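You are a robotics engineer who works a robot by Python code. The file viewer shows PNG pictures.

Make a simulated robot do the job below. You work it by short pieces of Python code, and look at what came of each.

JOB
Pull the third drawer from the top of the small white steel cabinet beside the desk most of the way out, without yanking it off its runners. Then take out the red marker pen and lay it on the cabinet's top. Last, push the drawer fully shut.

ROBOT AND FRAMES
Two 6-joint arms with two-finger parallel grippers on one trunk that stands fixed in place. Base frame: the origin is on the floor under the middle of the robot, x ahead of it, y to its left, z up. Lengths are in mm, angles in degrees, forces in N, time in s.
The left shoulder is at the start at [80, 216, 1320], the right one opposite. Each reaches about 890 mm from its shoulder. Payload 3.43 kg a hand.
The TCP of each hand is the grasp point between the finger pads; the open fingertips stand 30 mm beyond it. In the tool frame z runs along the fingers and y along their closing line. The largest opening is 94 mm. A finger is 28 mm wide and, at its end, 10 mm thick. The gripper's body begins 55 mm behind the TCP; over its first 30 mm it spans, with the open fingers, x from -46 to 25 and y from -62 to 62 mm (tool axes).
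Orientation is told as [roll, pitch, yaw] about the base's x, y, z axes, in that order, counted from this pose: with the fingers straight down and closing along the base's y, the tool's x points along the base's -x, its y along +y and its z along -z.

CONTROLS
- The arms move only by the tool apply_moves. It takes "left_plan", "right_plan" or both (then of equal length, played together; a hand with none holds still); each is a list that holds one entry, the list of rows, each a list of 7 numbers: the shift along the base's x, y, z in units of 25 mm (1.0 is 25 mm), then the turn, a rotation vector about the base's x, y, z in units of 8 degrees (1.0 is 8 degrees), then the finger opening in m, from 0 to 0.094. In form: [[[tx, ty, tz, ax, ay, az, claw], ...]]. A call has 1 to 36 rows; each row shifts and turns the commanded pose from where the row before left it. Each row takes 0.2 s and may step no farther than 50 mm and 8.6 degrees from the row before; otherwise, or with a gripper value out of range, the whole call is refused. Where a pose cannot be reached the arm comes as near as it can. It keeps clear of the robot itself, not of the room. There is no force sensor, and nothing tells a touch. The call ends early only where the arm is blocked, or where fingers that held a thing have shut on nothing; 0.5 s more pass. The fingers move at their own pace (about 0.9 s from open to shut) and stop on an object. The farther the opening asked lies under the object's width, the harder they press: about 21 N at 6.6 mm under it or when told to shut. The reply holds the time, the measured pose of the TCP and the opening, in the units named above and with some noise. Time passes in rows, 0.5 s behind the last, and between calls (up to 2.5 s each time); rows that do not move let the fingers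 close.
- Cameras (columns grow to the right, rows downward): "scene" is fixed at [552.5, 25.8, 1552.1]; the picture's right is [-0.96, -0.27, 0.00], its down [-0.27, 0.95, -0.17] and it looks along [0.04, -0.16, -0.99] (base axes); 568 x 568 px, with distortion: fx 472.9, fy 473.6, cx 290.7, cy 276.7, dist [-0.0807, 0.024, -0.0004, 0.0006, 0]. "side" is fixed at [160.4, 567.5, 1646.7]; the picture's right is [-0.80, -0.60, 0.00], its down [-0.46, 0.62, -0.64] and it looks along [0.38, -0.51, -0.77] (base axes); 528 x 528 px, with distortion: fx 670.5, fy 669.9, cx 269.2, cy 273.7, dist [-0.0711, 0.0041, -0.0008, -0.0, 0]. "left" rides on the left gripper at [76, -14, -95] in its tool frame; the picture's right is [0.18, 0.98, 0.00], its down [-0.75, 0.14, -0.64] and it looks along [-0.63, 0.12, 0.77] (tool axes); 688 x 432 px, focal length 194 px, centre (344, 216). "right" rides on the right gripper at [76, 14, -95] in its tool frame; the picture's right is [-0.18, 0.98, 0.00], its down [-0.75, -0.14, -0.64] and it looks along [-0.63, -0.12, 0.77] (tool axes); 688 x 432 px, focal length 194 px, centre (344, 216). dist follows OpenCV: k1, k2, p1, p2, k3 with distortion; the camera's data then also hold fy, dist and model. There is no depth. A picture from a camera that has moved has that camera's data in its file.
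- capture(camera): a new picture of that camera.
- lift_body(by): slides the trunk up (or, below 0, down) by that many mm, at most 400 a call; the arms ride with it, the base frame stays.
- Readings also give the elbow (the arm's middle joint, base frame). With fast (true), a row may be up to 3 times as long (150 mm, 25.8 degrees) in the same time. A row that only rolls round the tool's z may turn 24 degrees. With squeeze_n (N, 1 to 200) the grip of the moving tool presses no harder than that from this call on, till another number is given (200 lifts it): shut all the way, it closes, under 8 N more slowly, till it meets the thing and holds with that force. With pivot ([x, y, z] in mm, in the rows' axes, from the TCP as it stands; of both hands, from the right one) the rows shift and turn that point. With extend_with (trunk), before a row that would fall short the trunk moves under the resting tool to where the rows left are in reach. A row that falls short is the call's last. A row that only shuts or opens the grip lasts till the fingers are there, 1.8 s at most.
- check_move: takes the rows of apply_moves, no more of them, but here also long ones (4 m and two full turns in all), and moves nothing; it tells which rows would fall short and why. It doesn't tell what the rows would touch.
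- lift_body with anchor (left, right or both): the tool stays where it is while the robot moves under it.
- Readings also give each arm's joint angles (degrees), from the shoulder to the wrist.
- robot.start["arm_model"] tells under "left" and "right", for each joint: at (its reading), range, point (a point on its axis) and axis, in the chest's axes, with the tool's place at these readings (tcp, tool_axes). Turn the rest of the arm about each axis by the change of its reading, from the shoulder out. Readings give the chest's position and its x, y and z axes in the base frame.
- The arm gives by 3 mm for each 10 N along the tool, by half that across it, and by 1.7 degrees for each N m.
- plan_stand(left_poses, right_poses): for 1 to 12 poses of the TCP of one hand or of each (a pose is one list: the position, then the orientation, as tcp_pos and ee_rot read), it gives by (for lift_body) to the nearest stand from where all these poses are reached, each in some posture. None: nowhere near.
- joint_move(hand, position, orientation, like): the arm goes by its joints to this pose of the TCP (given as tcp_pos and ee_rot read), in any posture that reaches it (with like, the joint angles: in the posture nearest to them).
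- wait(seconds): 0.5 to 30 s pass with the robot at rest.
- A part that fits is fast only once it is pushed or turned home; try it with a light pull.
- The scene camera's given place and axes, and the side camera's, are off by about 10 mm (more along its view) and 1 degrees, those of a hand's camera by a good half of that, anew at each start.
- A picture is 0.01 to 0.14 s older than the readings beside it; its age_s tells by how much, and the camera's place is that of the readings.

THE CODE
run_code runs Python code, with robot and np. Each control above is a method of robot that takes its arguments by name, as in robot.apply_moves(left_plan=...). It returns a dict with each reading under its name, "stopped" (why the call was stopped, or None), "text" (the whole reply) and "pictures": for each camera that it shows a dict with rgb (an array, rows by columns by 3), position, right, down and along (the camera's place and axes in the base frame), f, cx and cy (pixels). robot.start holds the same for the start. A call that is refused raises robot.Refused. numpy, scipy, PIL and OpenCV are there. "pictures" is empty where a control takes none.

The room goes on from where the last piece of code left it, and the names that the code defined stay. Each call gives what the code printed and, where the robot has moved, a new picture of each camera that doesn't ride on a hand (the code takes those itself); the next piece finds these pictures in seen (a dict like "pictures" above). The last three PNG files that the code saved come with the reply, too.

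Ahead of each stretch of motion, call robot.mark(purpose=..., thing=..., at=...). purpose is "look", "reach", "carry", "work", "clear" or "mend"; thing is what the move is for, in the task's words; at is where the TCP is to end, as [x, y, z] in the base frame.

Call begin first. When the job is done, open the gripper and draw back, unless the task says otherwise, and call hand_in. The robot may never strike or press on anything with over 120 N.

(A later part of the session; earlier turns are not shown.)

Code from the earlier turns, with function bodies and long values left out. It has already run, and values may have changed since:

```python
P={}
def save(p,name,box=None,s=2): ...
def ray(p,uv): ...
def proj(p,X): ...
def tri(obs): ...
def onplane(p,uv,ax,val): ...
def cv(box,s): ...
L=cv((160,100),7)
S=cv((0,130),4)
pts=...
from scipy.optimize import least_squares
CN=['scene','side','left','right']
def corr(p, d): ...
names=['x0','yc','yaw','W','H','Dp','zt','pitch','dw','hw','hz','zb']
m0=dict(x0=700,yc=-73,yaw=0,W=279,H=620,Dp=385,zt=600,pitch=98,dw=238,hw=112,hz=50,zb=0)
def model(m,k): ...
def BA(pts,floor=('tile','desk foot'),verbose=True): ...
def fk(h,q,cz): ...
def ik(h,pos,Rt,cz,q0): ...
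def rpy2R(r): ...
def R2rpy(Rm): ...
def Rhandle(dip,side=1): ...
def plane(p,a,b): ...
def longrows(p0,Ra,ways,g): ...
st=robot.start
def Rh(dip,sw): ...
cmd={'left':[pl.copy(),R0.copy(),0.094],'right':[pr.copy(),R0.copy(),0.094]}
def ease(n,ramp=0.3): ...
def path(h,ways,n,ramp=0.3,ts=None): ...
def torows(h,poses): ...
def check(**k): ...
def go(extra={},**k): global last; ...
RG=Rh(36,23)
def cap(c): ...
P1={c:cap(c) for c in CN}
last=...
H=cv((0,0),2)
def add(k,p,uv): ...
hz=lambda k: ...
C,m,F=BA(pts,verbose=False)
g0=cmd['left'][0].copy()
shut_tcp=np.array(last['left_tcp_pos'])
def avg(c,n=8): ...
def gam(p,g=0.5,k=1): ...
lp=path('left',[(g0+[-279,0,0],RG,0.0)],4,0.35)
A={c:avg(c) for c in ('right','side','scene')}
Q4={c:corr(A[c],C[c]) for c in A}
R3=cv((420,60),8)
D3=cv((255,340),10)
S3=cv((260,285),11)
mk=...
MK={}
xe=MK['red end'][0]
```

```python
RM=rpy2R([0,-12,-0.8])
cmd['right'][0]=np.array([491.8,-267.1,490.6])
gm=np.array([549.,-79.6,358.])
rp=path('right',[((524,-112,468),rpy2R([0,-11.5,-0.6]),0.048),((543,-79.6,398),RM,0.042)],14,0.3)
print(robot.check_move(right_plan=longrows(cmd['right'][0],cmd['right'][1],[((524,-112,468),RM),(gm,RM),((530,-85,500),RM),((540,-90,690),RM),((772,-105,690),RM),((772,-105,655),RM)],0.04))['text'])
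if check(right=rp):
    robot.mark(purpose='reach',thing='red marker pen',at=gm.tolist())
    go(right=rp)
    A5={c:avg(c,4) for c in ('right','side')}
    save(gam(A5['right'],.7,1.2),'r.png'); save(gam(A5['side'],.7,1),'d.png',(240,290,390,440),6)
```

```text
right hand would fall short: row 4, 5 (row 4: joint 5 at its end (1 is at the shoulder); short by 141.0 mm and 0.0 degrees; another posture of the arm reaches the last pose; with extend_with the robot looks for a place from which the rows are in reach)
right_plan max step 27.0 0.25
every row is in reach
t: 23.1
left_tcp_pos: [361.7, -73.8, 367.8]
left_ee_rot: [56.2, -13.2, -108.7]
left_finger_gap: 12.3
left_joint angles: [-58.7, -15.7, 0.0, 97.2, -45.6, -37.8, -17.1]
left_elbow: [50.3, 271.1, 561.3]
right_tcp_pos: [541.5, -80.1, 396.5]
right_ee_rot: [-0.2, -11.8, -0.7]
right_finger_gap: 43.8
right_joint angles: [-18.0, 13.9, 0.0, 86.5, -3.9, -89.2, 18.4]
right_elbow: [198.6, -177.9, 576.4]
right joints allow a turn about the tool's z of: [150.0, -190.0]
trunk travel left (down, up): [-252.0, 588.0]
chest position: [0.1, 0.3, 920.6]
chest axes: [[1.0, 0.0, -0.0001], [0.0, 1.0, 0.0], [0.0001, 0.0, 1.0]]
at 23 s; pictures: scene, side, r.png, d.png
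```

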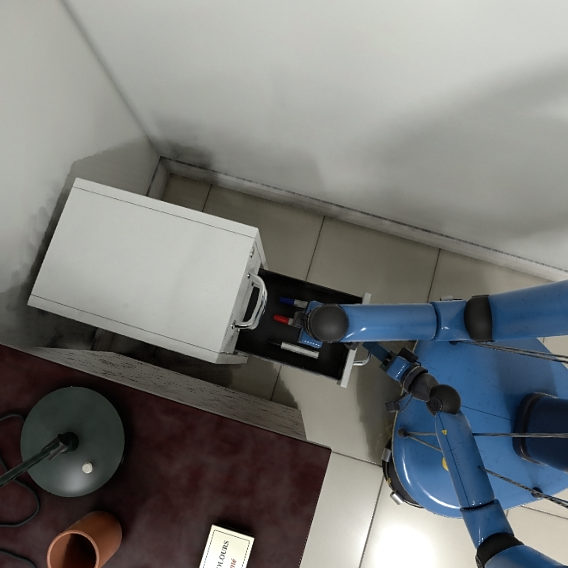

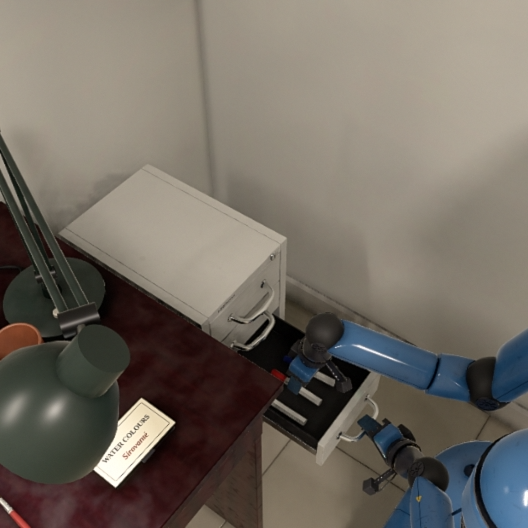

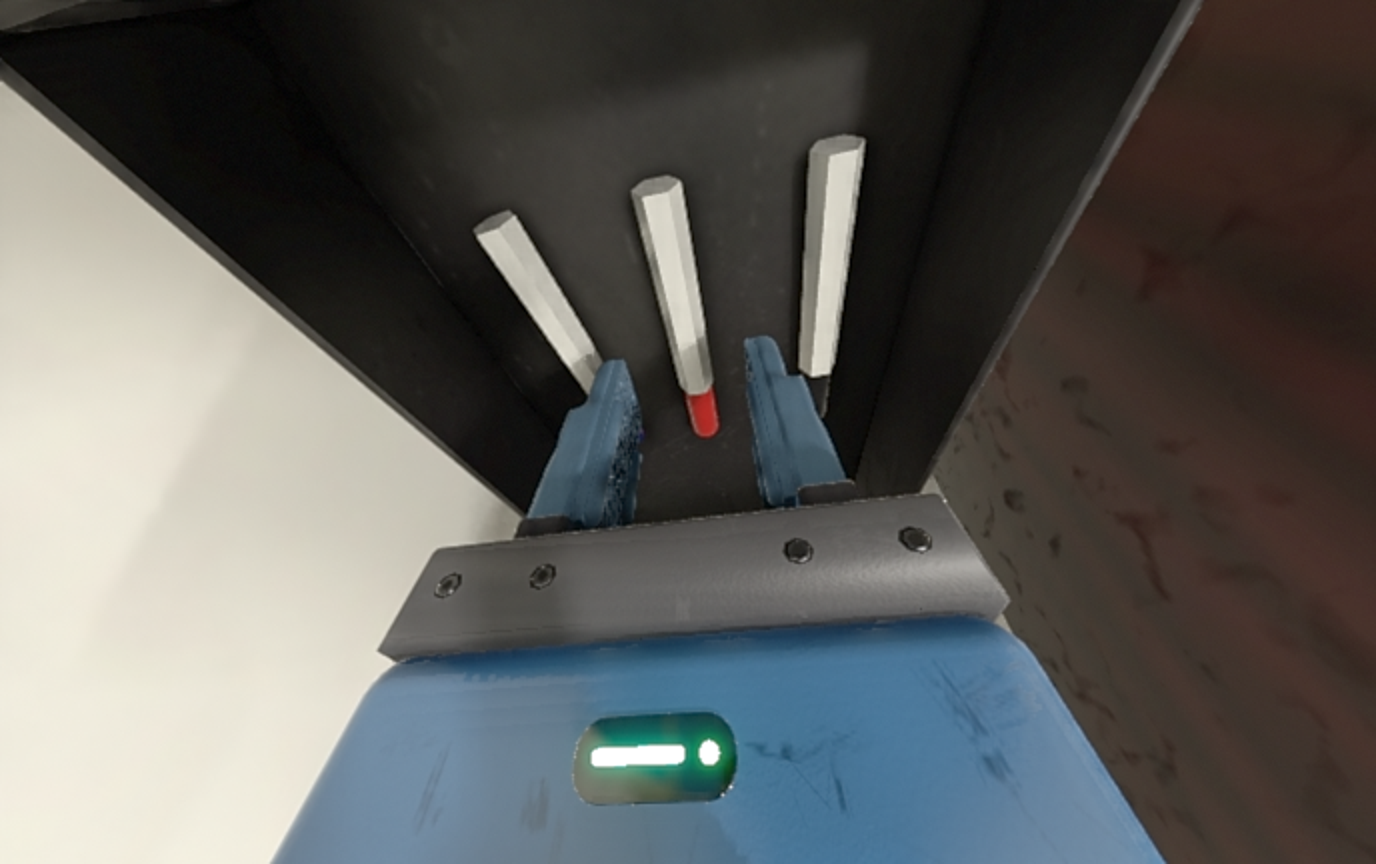

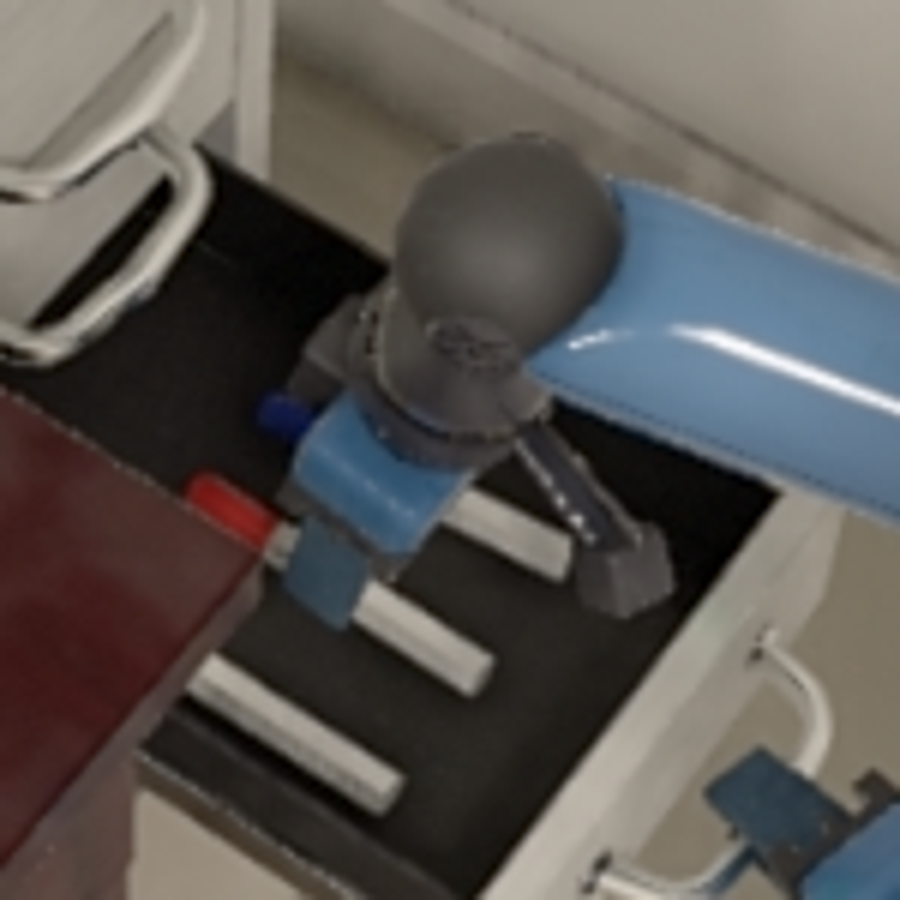

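```python
Q5={c:corr(A5[c],C[c]) for c in A5}
for k,uv in {'red end':(657,186),'red joint':(698,383),'blue end':(495,223),'black end':(837,145),'black joint':(817,367)}.items():
    print(k,tri([(Q4['right'],R3(*mk[k][0])),(Q5['right'],H(*uv))]))
Tp=np.array(last['right_tcp_pos']);Tr=rpy2R(last['right_ee_rot'])
for l in [(14,-21.9,30),(14,21.9,30),(-14,-21.9,30),(10,21.9,30)]: print(l,(proj(Q5['right'],Tp+Tr@l)+.5)*2)
sv=[x.copy() if hasattr(x,'copy') else x for x in cmd['right']]
cmd['right']=[gm.copy(),RM,0]
def tl(t): return rpy2R([0,-t,-0.8])
carry=[((530,-82,440),tl(13),0),((528,-90,590),tl(30),0),((580,-98,690),tl(38),0),((690,-106,712),tl(25),0),((766,-110,690),RM,0),((770,-110,668),RM,0)]
cp=path('right',carry,28,0.2)
q=last['right_joint angles']
ends=[RM.T@(MK[k]-gm) for k in ('red end','red tip')]
for p,Rm,g in cp:
    q,e=ik('right',p,Rm,920.6,q); print(p,q,round(e,1),(p+Rm@ends[0])[[0,2]],(p+Rm@ends[1])[[0,2]])
cmd['right']=sv
```

```text
red end (array([495.1, -75.6, 326.9]), [[-0.1, 0.2], [-0.1, -0.3]])
red joint (array([591.8, -77.3, 327.4]), [[-0.0, -0.0], [-0.0, 0.0]])
blue end (array([ 494.9, -136.5,  328.1]), [[-0.0, 0.2], [-0.1, -0.3]])
black end (array([495. , -14.7, 327.2]), [[-0.1, 0.0], [-0.0, -0.1]])
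black joint (array([590.4, -15.3, 330.3]), [[0.0, 0.2], [-0.1, -0.3]])
(14, -21.9, 30) [611.9 352.9]
(14, 21.9, 30) [728.6 333.8]
(-14, -21.9, 30) [631.9 412. ]
(10, 21.9, 30) [729.8 343.8]
[548.3 -79.6 360.2] [-17.9  14.8   0.   78.4  -3.9 -81.8  18.9] 0.0 [492.4 334.9] [626.6 335.2]
[546.3 -79.8 366.6] [-18.   14.4   0.   80.1  -3.9 -83.1  18.9] 0.0 [490.4 341.3] [624.6 341.8]
[542.8 -80.  377.4] [-18.1  13.7   0.   83.   -3.9 -85.1  18.8] 0.0 [487.1 352. ] [621.3 352.8]
[538.3 -80.4 392.6] [-18.3  12.9   0.   86.7  -4.  -87.9  18.8] 0.0 [482.6 367. ] [616.8 368.2]
[533.4 -81.  412.2] [-18.4  12.3   0.   91.1  -4.1 -91.4  18.7] 0.0 [477.8 386.4] [612.  388.1]
[530.2 -81.9 436.3] [-18.5  12.2   0.   95.5  -4.3 -95.5  18.4] 0.0 [474.7 410.2] [608.9 412.6]
[529.5 -82.8 461.2] [-18.8  11.7   0.  100.5  -5.1 -97.6  18.3] 0.0 [475.2 432.7] [609.1 440.9]
[528.9 -84.  486.6] [-19.1  11.2   0.  105.3  -6.2 -99.3  18. ] 0.0 [476.1 455.4] [609.5 470.2]
[528.5 -85.3 512.1] [ -19.4   11.1    0.   109.7   -7.3 -100.9   17.6] 0.0 [477.3 478.4] [609.8 499.8]
[528.2 -86.7 537.5] [ -19.7   11.3    0.   113.8   -8.4 -102.4   17.1] 0.0 [478.7 501.3] [610.  529.2]
[528.1 -88.2 562.4] [ -20.    11.7    0.   117.5   -9.5 -103.8   16.5] 0.0 [480.4 523.8] [610.2 558.1]
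[528.  -89.8 586.5] [ -20.3   12.3    0.   120.9  -10.6 -105.    15.8] 0.0 [482.3 545.6] [610.2 586.3]
[530.8 -91.4 611.4] [ -20.2   14.     0.   123.2  -11.3 -107.1   14.8] 0.0 [486.5 568.9] [613. 614.]
[540.  -93.1 638.1] [ -19.8   17.1    0.   124.1  -11.8 -109.2   13.5] 0.0 [497.1 594.4] [622.1 643.2]
[553.6 -95.  663. ] [ -19.1   20.5    0.   123.8  -12.  -110.5   12.2] 0.0 [512.  617.9] [635.4 670.7]
[569.4 -96.8 682.2] [ -18.3   23.5    0.   122.6  -12.1 -110.4   11.2] 0.0 [529.2 635.9] [650.9 692.4]
[585.7 -98.6 692.7] [ -17.4   26.4    0.   120.   -11.5 -110.3   10.6] 0.0 [545.7 646.2] [667.2 703.1]
[ 607.  -100.5  700. ] [ -15.9   31.     0.   114.5  -10.  -112.1   10.2] 0.0 [564.7 655.6] [688.9 706.3]
[ 632.6 -102.3  706. ] [ -14.5   35.8    0.   107.5   -8.5 -112.8    9.9] 0.0 [588.1 663.8] [714.8 708.2]
[ 659.9 -104.1  710.1] [ -13.3   40.7    0.    99.5   -7.2 -112.4    9.7] 0.0 [613.3 670.2] [742.1 708.2]
[ 686.2 -105.8  712. ] [ -12.2   45.5    0.    90.8   -5.9 -111.3    9.6] 0.0 [637.7 674.4] [768.1 705.9]
[ 713.2 -107.4  710.1] [ -11.2   50.9    0.    79.9   -4.6 -109.7    9.6] 0.0 [662.3 676. ] [794.6 698.5]
[ 741.6 -108.9  703.9] [ -10.3   57.2    0.    66.2   -3.4 -106.2    9.6] 0.0 [688.4 673.4] [822.  686.5]
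[ 759.6 -109.8  696.2] [  -9.7   62.4    0.    54.3   -2.6 -102.7    9.6] 0.0 [704.7 668.8] [838.8 674.2]
[ 766.6 -110.   688.7] [  -9.5   65.4    0.    46.7   -2.1 -100.3    9.6] 0.0 [710.7 663.5] [844.9 663.7]
[ 769.1 -110.   678.4] [ -9.4  65.4   0.   44.9  -2.1 -98.4   9.7] 0.0 [713.2 653.2] [847.4 653.4]
[ 769.9 -110.   670.6] [ -9.4  65.1   0.   44.   -2.1 -97.3   9.7] 0.0 [714.  645.4] [848.2 645.6]
[ 770. -110.  668.] [ -9.4  64.9   0.   43.9  -2.1 -97.    9.7] 0.0 [714.1 642.8] [848.3 643. ]
at 23 s; pictures: none, as the robot has not moved
```

```python
save(gam(A5['right'],.7,1.2),'r.png',(220,55,450,235),6)
save(gam(P1['right'],.7,1.2),'r2.png',(240,150,450,250),6)
save(gam(P1['left'],.7,1.2),'l.png',(290,160,430,270),8)
```

```text
at 23 s; pictures: r.png, r2.png, l.png
```

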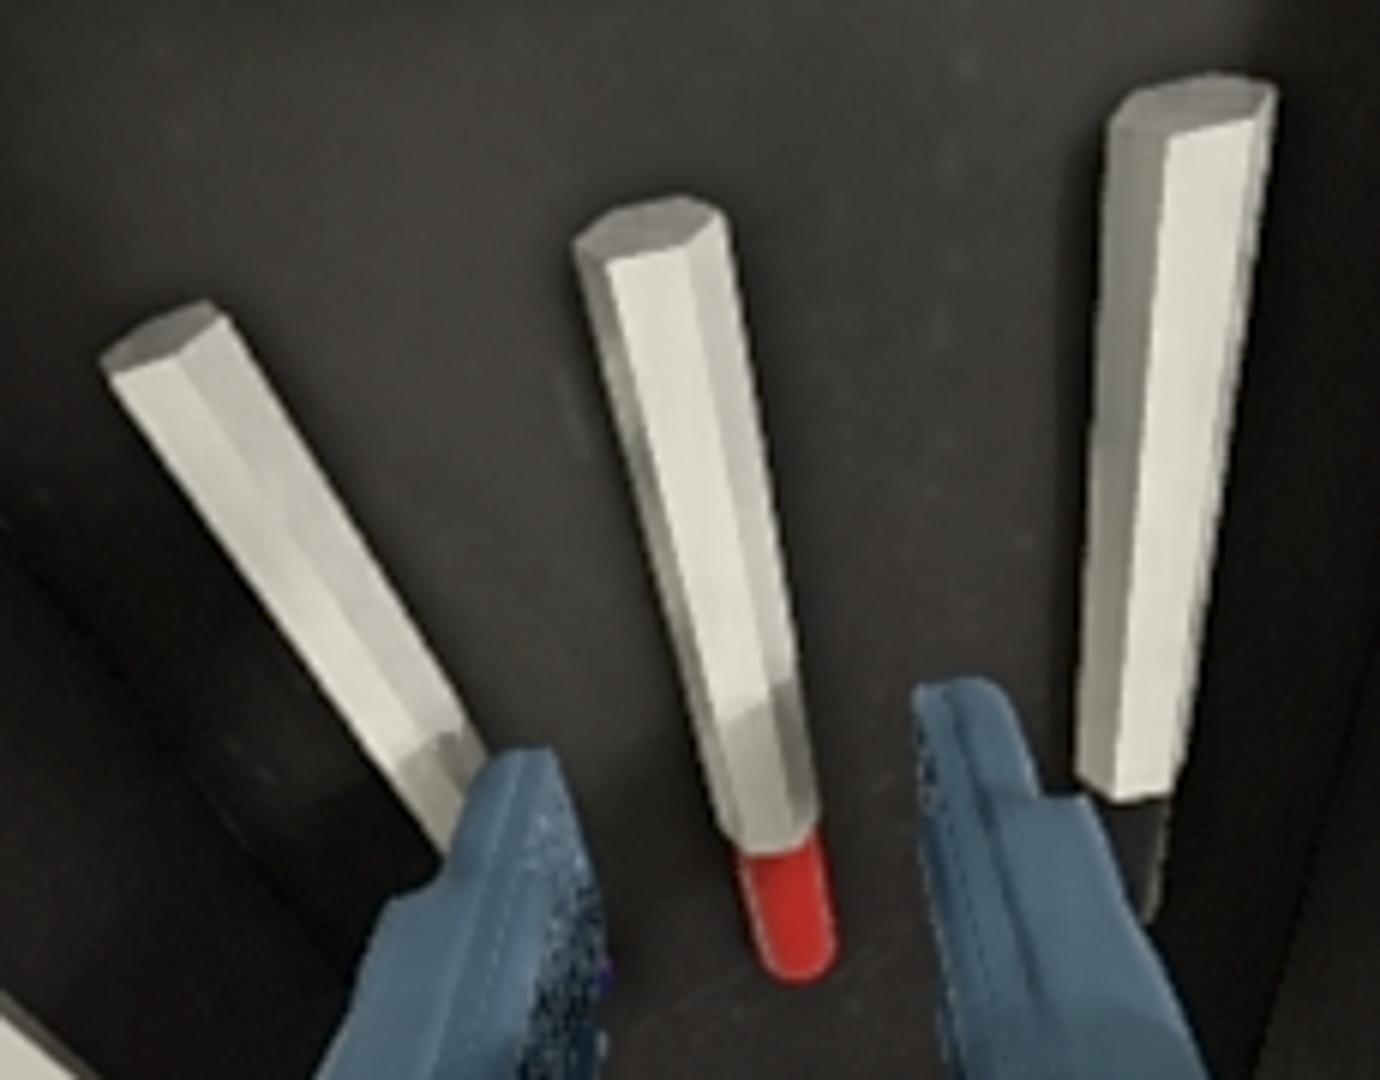

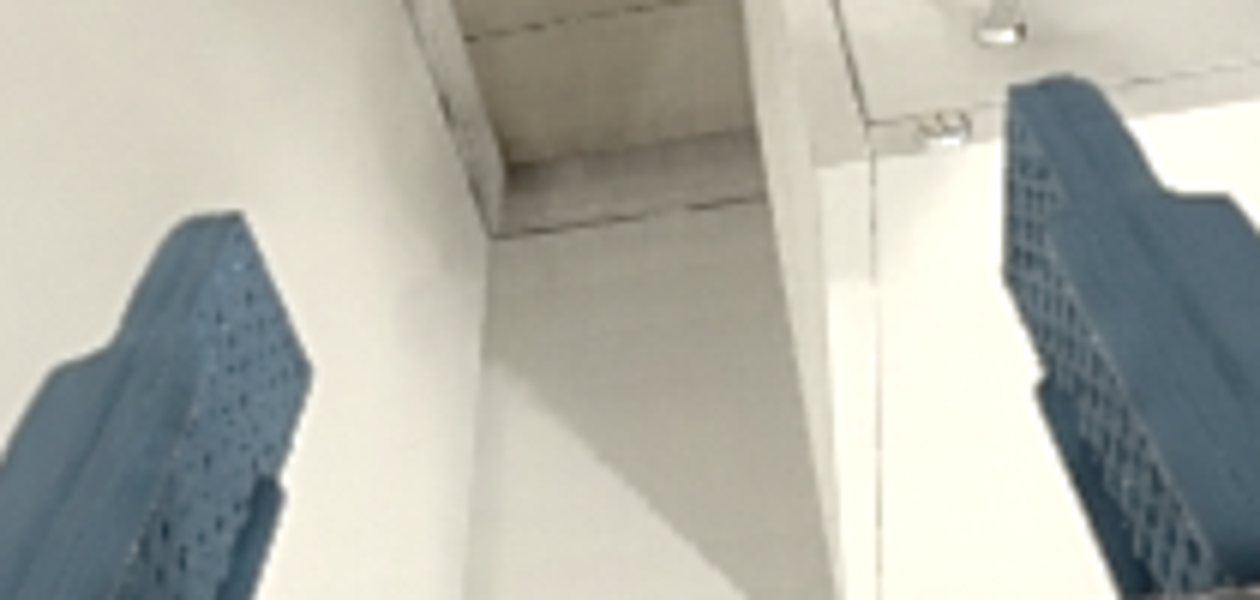

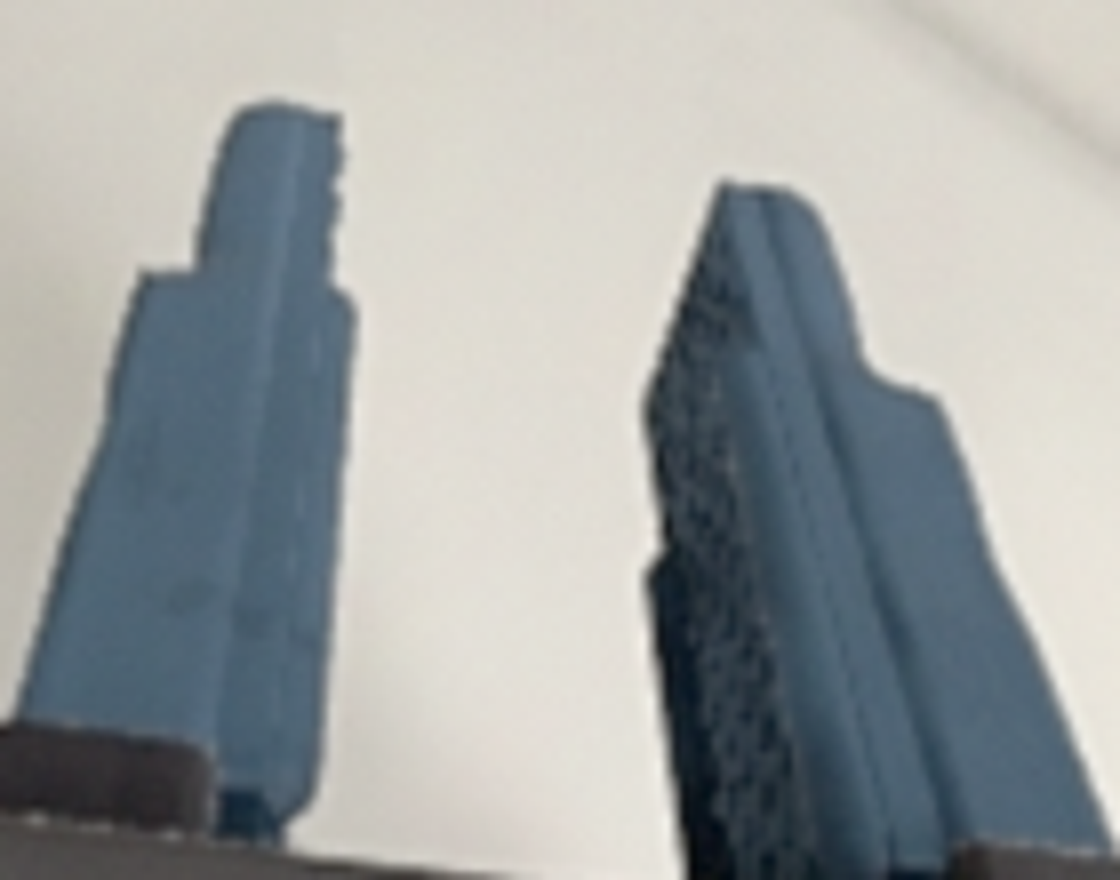

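```python
def toolcam(p,pos,rpy):
    Rt=rpy2R(rpy); q={k:v for k,v in p.items() if k!='rgb'}
    q['position']=Rt.T@(p['position']-np.array(pos))
    for k in ('right','down','along'): q[k]=Rt.T@p[k]
    return q
TC={'right':toolcam(P['right'],st['right_tcp_pos'],[0,0,0]),'left':toolcam(P['left'],st['left_tcp_pos'],[0,0,0])}
print(TC['right']['position'],TC['left']['position'])
TC['right']['position']=np.array([75.6,14.1,-95.3]);TC['left']['position']=np.array([75.6,-14.1,-95.3])
R5=cv((220,55),6);R6=cv((240,150),6);L6=cv((290,160),8)
fing=[('right',1,-21.9,R5(551,749)),('right',1,21.9,R5(915,686)),('right',-1,-21.9,R5(604,910)),
('right',1,-47.3,R6(241,211)),('right',1,47.3,R6(1009,87)),('right',-1,-47.3,R6(313,370)),('right',-1,47.3,R6(1004,273)),
('left',1,-16.55,L6(343,114)),('left',1,16.55,L6(722,180)),('left',-1,16.55,L6(644,402)),
('left',1,-47,L(903,468)),('left',-1,-47,L(908,680)),('left',1,47,H(839,377)),('left',-1,47,H(810,432))]
pts2={k:list(v) for k,v in pts.items()}
for k,(a,b,c) in mk.items():
    if k in('red tip','black joint'): continue
    pts2['m '+k]=[(A['right'],R3(*a)),(A['side'],D3(*b)),(A['scene'],S3(*c))]
for k,uv in {'red end':(649,227),'red joint':(768,818),'blue end':(163,337),'black end':(1192,105)}.items(): pts2['m '+k].append((A5['right'],R5(*uv)))
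def BA2(pts):
    free=[k for k in pts if model(m0,k) is None]
    shots=[]
    for o in pts.values():
        for p,_ in o:
            if p['name'] in('left','right') and id(p) not in shots: shots.append(id(p))
    n1=24+len(names); n2=n1+3*len(free); n3=n2+6*len(shots)
    x0=np.r_[np.concatenate([C[c] for c in CN]),[m[n] for n in names],np.concatenate([tri(pts[k])[0] for k in free]),np.zeros(6*len(shots)),12.5,29.5,0]
    def f(x,show=False):
        Cc={c:x[6*i:6*i+6] for i,c in enumerate(CN)};mm=dict(zip(names,x[24:n1]));FF=dict(zip(free,x[n1:n2].reshape(-1,3)));SS=dict(zip(shots,x[n2:n3].reshape(-1,6)));fx,fz,fg=x[n3:]
        r=[]
        for k,o in pts.items():
            X=FF[k] if k in FF else model(mm,k)
            e=[proj(corr(p,Cc[p['name']]+SS.get(id(p),0)),X)-uv for p,uv in o]
            if show and k in FF: print(k,X.round(1),np.round(e,1).tolist())
            r+=list(np.concatenate(e)/0.45)
            if k in('tile','desk foot'): r.append(X[2])
        for h,s,y,uv in fing:
            e=proj(corr(TC[h],Cc[h]),[s*fx,y+np.sign(y)*fg,fz])-uv; r+=list(e/0.45)
            if show: print(h,e,end=' ')
        r+=[(fx-12.5)/1.5,(fz-29.5)/0.7,fg/0.5,mm['zb']/4]
        for c in CN: r+=list(Cc[c]/(np.array([7,7,12,.7,.7,.7]) if c in('scene','side') else np.array([4,4,6,.5,.5,.5])))
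        for s in SS.values(): r+=list(s/np.array([1.2,1.2,1.2,.2,.2,.2]))
        if show: print(); print({k:v.round(2).tolist() for k,v in Cc.items()}); print({k:round(float(v),1) for k,v in mm.items()},fx,fz,fg); print(np.array(list(SS.values()))); return Cc,mm,FF,SS
        return np.array(r)
    s=least_squares(f,x0,loss='soft_l1',f_scale=2); print(s.cost,len(s.fun))
    return f(s.x,True)
C2,m2,F2,SS=BA2(pts2)
```

```text
[ 75.4  15.5 -96.1] [ 75.3 -12.  -95.6]
116.69614430542781 344
desk corner [452.2 131.2 749. ] [[0.0, 0.0], [0.0, 0.0]]
desk foot [480.7 156.1  -0. ] [[-0.1, -0.2], [0.2, 0.2]]
tile [ 579.5 -158.1   -0.6] [[0.1, 0.3], [0.0, 0.3], [0.4, 0.2], [0.3, 0.4], [-0.1, 0.4], [0.2, -0.1]]
m red end [492.9 -79.  330.7] [[0.0, 0.1], [-0.0, 0.1], [-0.1, 0.2], [-0.1, -0.0]]
m red joint [588.7 -81.1 330.7] [[-0.3, -0.2], [0.4, 0.3], [0.2, -0.3], [0.4, 0.3]]
m blue end [ 492.7 -139.2  331.4] [[0.1, 0.1], [0.1, 0.1], [-0.4, -0.2], [-0.0, -0.1]]
m blue joint [ 588.9 -130.5  331.1] [[0.1, -0.0], [-0.1, 0.2], [0.0, -0.5]]
m black end [492.7 -18.8 331.2] [[0.1, -0.1], [-0.0, -0.1], [-0.3, 0.3], [-0.1, -0.0]]
right [ 0.1 -0. ] right [-0.1  0.7] right [0.2 0.7] right [-0.2 -0.2] right [ 0.1 -0.3] right [-0.3 -0.1] right [-0.1 -0.6] left [ 0.1 -0.1] left [-0.3 -0.4] left [-0.1 -0.1] left [ 0.5 -0.1] left [-0.3  0.7] left [-0.3  0.3] left [ 0.7 -0.5] 
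{'scene': [4.59, -5.59, 20.98, 0.72, -0.19, -0.65], 'side': [3.11, 2.71, -11.22, -0.02, 0.17, 0.18], 'left': [-5.61, -2.97, -3.24, 0.08, -0.31, -0.2], 'right': [-0.68, 0.28, -6.48, 0.2, 0.22, -0.38]}
{'x0': 689.9, 'yc': -79.5, 'yaw': -0.1, 'W': 277.2, 'H': 620.6, 'Dp': 396.9, 'zt': 599.0, 'pitch': 96.8, 'dw': 230.4, 'hw': 110.6, 'hz': 45.2, 'zb': -1.3} 13.192168963795956 29.059956357942745 0.7951441842830584
[[-0.9  0.9 -0.2 -0.  -0.1  0. ]
 [-0.  -0.1 -0.5 -0.   0.   0.2]
 [-0.4  0.9  0.6 -0.2 -0.1 -0. ]
 [ 0.4  0.2  0.6 -0.1  0.  -0. ]
 [ 1.3 -0.5  1.8  0.1 -0.  -0.1]
 [-0.   1.  -0.9  0.   0.   0.1]
 [ 0.6  0.1 -0.2  0.   0.1  0. ]
 [-0.5  0.3 -0.5 -0.1  0.  -0.1]]
at 23 s; pictures: none, as the robot has not moved
```

```python
C,m=C2,m2
gm=np.array([550.,-79.8,358.3])
rp=path('right',[(gm,RM,0.038)],6,0.35)+[(gm,RM,0.038),(gm,RM,0.0)]
if check(right=rp):
    go(right=rp)
    grab=np.array(last['right_tcp_pos'])
    A6={c:avg(c,3) for c in ('right','side')}
    save(gam(A6['right'],.7,1.2),'r.png')
```

```text
right_plan max step 10.3 0.0
every row is in reach
t: 25.1
left_tcp_pos: [362.1, -73.4, 367.4]
left_ee_rot: [56.2, -13.2, -108.8]
left_finger_gap: 12.3
left_joint angles: [-58.7, -15.7, 0.0, 97.3, -45.5, -37.7, -17.3]
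left_elbow: [50.3, 271.1, 561.3]
right_tcp_pos: [549.4, -79.3, 358.5]
right_ee_rot: [0.0, -12.3, -0.6]
right_finger_gap: 15.7
right_joint angles: [-17.8, 15.0, 0.0, 78.0, -3.9, -81.4, 18.8]
right_elbow: [203.8, -177.1, 578.9]
right joints allow a turn about the tool's z of: [150.0, -190.0]
trunk travel left (down, up): [-252.0, 588.0]
chest position: [0.0, 0.3, 920.6]
chest axes: [[1.0, 0.0, 0.0], [0.0, 1.0, 0.0], [0.0, 0.0, 1.0]]
at 25 s; pictures: scene, side, r.png
```

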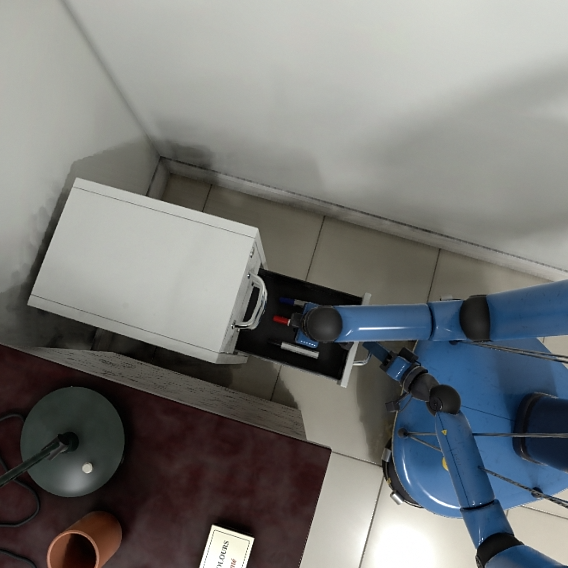

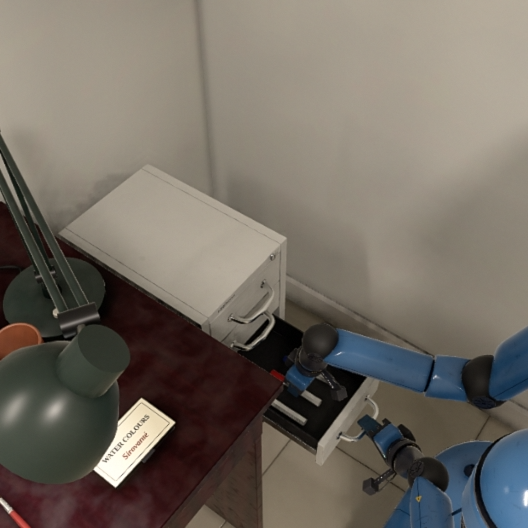

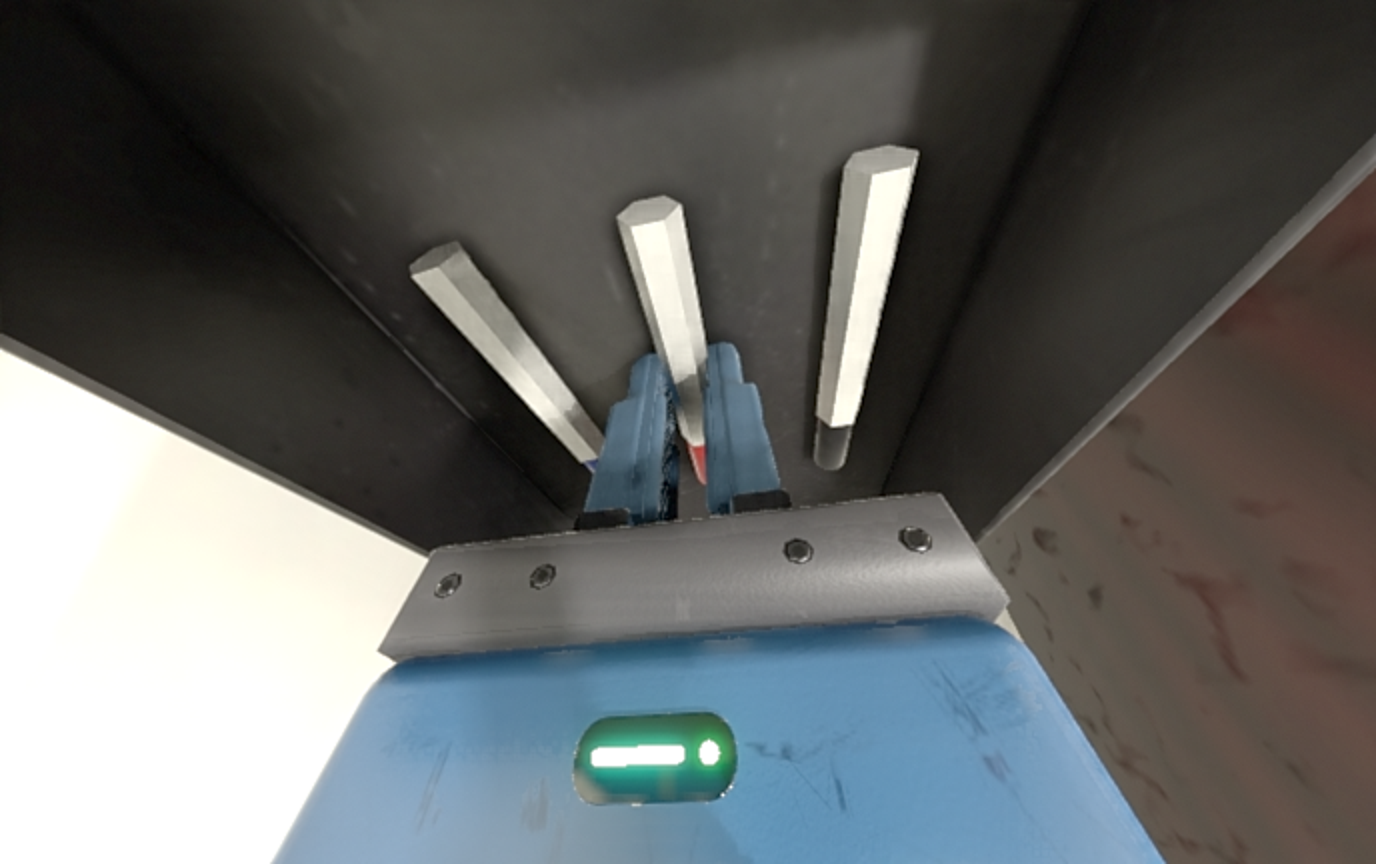

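```python
carry=[((531,-82,440),tl(13),0),((528,-88,585),tl(30),0),((580,-94,686),tl(39),0),((690,-100,706),tl(26),0),((766,-102,686),RM,0),((772,-102,668),RM,0)]
cp=path('right',carry,26,0.22)
if check(right=cp):
    robot.mark(purpose='carry',thing="red marker pen, to the cabinet's top",at=[772,-102,656])
    go(right=cp)
    A7={c:avg(c,4) for c in ('right','side','scene')}
    save(A7['right'],'r.png'); save(A7['side'],'d.png',(150,180,300,330),7); save(A7['scene'],'s.png',(140,220,280,360),7)
```

```text
right_plan max step 31.0 4.66
every row is in reach
t: 30.8
left_tcp_pos: [362.0, -73.4, 367.4]
left_ee_rot: [56.3, -13.3, -109.0]
left_finger_gap: 12.3
left_joint angles: [-58.6, -15.8, 0.0, 97.3, -45.5, -37.5, -17.3]
left_elbow: [47.6, 269.5, 561.0]
right_tcp_pos: [772.3, -101.2, 669.7]
right_ee_rot: [0.1, -11.8, -1.0]
right_finger_gap: 15.7
right_joint angles: [-10.0, 66.2, 0.0, 41.7, -2.2, -96.2, 10.6]
right_elbow: [419.2, -153.9, 805.8]
right joints allow a turn about the tool's z of: [160.0, -180.0]
trunk travel left (down, up): [-252.0, 588.0]
chest position: [0.2, 0.3, 920.6]
chest axes: [[1.0, 0.0, -0.0002], [0.0, 1.0, 0.0], [0.0002, 0.0, 1.0]]
at 31 s; pictures: scene, side, r.png, d.png, s.png
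```

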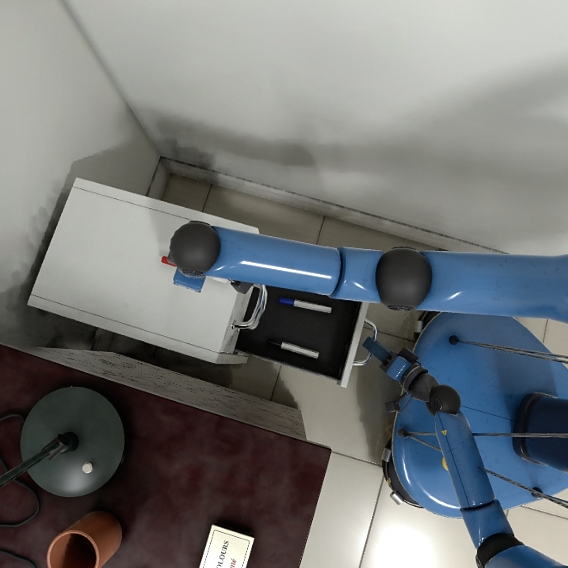

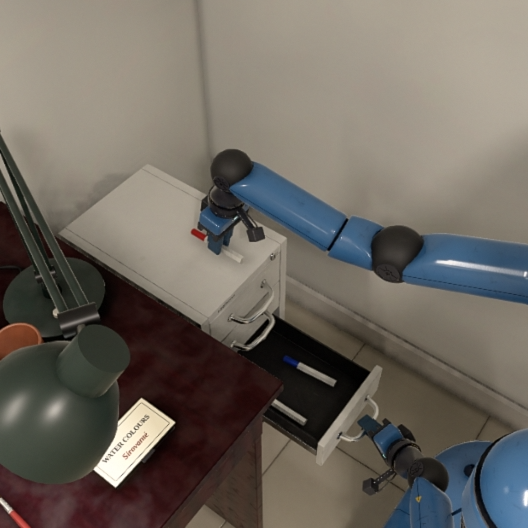

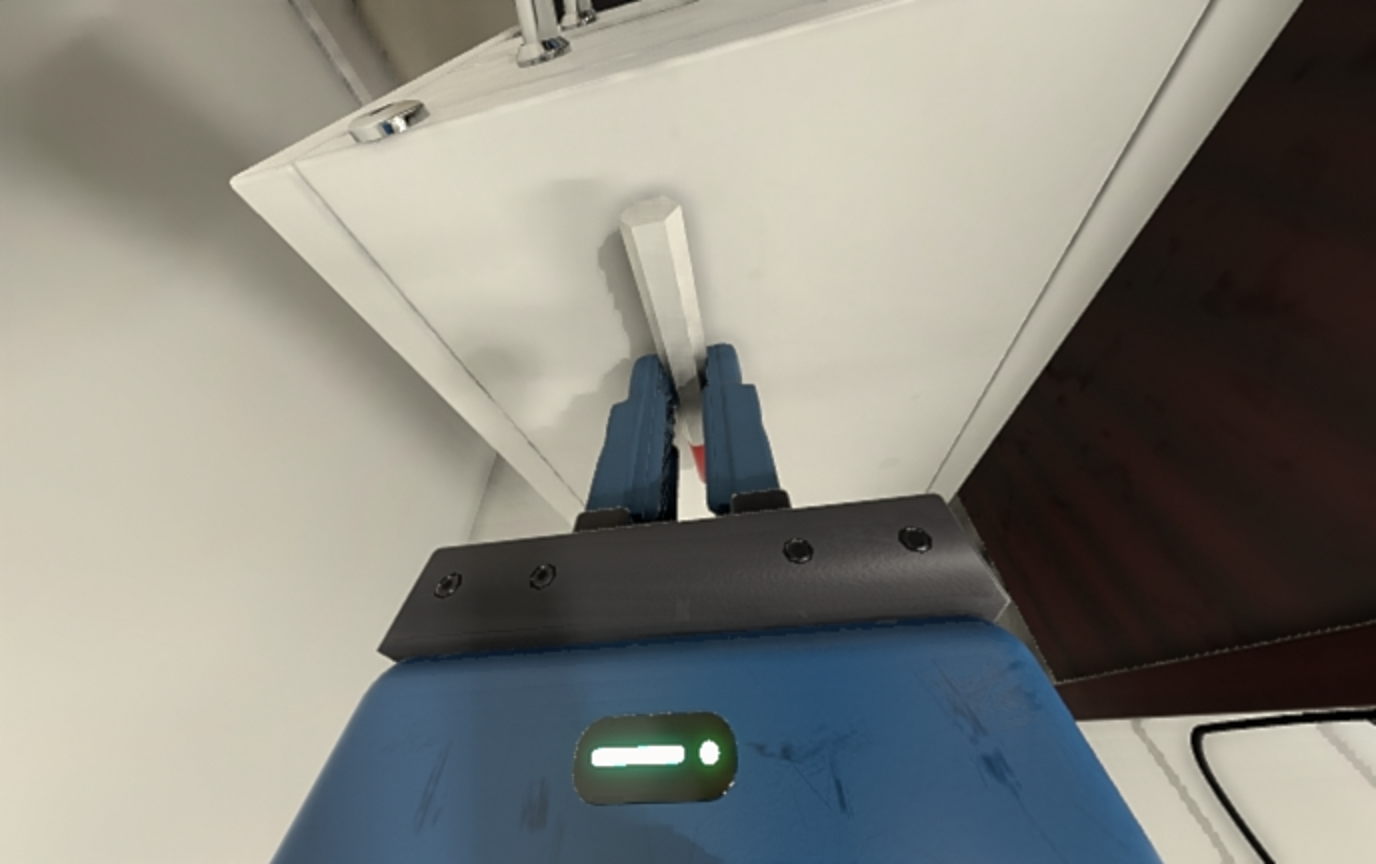

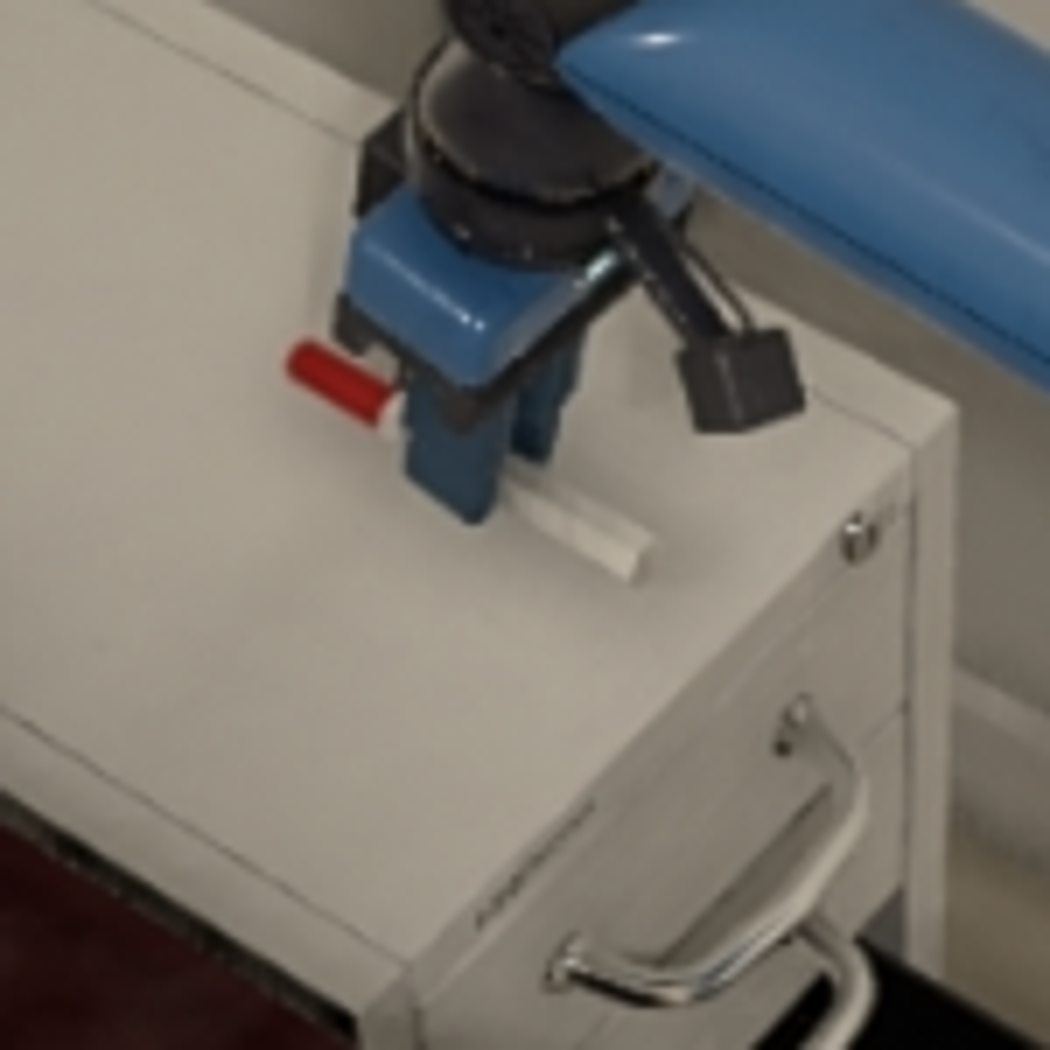

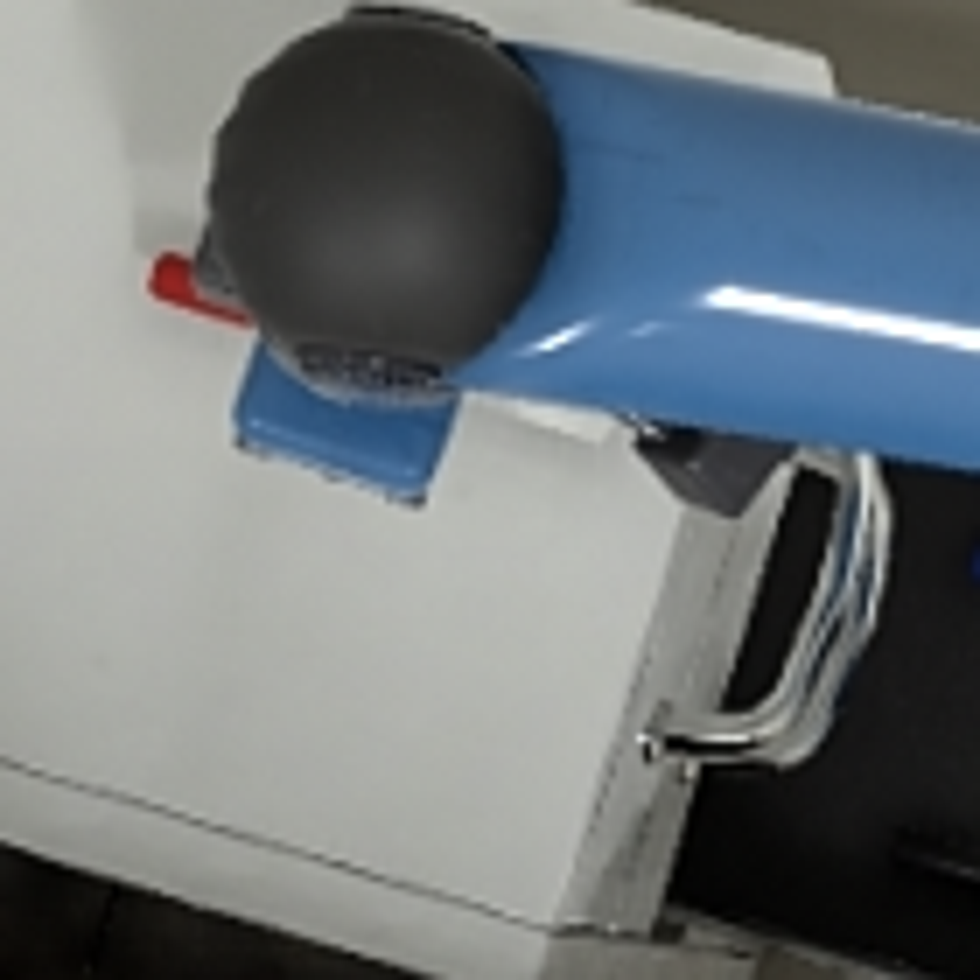

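```python
Q7={c:corr(A7[c],C[c]) for c in A7}
for z in (616,620.6,625):
    a=[onplane(Q7['right'],H(*uv),2,z) for uv in [(228,183),(497,452),(1301,0),(1100,287),(958,494)]]
    print(z,[x[:2].tolist() for x in a],a[2][1]-a[0][1],a[4][1]-a[1][1])
print(tri([(Q7['right'],H(228,182)),(Q7['side'],cv((150,180),7)(959,405)),(corr(P['scene'],C['scene']),S(1031,393))]))
print(tri([(Q7['right'],H(650,210)),(Q7['side'],cv((150,180),7)(645,558))]))
```

```text
616 [[691.3, -223.4], [831.7, -223.9], [710.7, 63.5], [788.1, 63.4], [957.3, 65.3]] 286.9 289.2
620.6 [[690.7, -218.7], [826.4, -219.2], [709.5, 58.5], [784.2, 58.3], [947.7, 60.2]] 277.2 279.4
625 [[690.2, -214.2], [821.2, -214.7], [708.3, 53.6], [780.5, 53.5], [938.4, 55.3]] 267.8 270.0
(array([ 690.3, -219.1,  620.1]), [[-1.0, -0.5], [-0.4, 0.1], [0.1, -0.2]])
(array([713.4, -98.9, 646. ]), [[0.5, 0.9], [0.2, 0.1]])
at 31 s; pictures: none, as the robot has not moved
```

```python
pp_=np.array([772,-102,653.6])
rp=path('right',[(pp_,RM,0)],5,0.35)
go(right=rp)
A8=cap('right'); save(A8,'r0.png',s=1.5)
robot.mark(purpose='clear',thing='red marker pen',at=[680,-170,730])
rp0=[(pp_,RM,0.040)]
sv=cmd['right']; cmd['right']=[pp_,RM,0.040]
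rp=rp0+path('right',[((762,-103,700),tl(14),0.040),((680,-170,730),tl(32),0.040)],10,0.3); cmd['right']=sv
if check(right=rp):
    go(right=rp)
    save(cap('right'),'r.png',s=1.5); save(cap('left'),'l.png',s=2)
```

```text
t: 32.0
left_tcp_pos: [362.0, -73.4, 367.4]
left_ee_rot: [56.3, -13.3, -109.0]
left_finger_gap: 12.3
left_joint angles: [-58.6, -15.7, 0.0, 97.3, -45.4, -37.4, -17.4]
left_elbow: [47.6, 269.5, 561.0]
right_tcp_pos: [772.8, -101.3, 655.1]
right_ee_rot: [0.1, -12.0, -1.0]
right_finger_gap: 15.7
right_joint angles: [-9.9, 65.3, 0.0, 40.9, -2.2, -94.4, 10.6]
right_elbow: [420.0, -155.6, 805.8]
right joints allow a turn about the tool's z of: [160.0, -180.0]
trunk travel left (down, up): [-252.0, 588.0]
chest position: [-0.2, 0.3, 920.6]
chest axes: [[1.0, 0.0, 0.0003], [0.0, 1.0, -0.0001], [-0.0003, 0.0001, 1.0]]
right_plan max step 25.6 3.68
every row is in reach
t: 35.0
left_tcp_pos: [362.0, -73.4, 367.4]
left_ee_rot: [56.3, -13.4, -109.1]
left_finger_gap: 12.3
left_joint angles: [-58.5, -15.8, 0.0, 97.3, -45.3, -37.3, -17.5]
left_elbow: [47.6, 269.5, 561.0]
right_tcp_pos: [678.8, -169.6, 730.6]
right_ee_rot: [0.0, -32.1, -0.7]
right_finger_gap: 39.8
right_joint angles: [-5.6, 41.9, 0.0, 100.6, -3.7, -110.5, 4.1]
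right_elbow: [346.1, -187.6, 675.3]
right joints allow a turn about the tool's z of: [160.0, -170.0]
trunk travel left (down, up): [-252.0, 588.0]
chest position: [0.1, 0.3, 920.6]
chest axes: [[1.0, 0.0, -0.0001], [0.0, 1.0, 0.0], [0.0001, 0.0, 1.0]]
at 35 s; pictures: scene, side, r0.png, r.png, l.png
```

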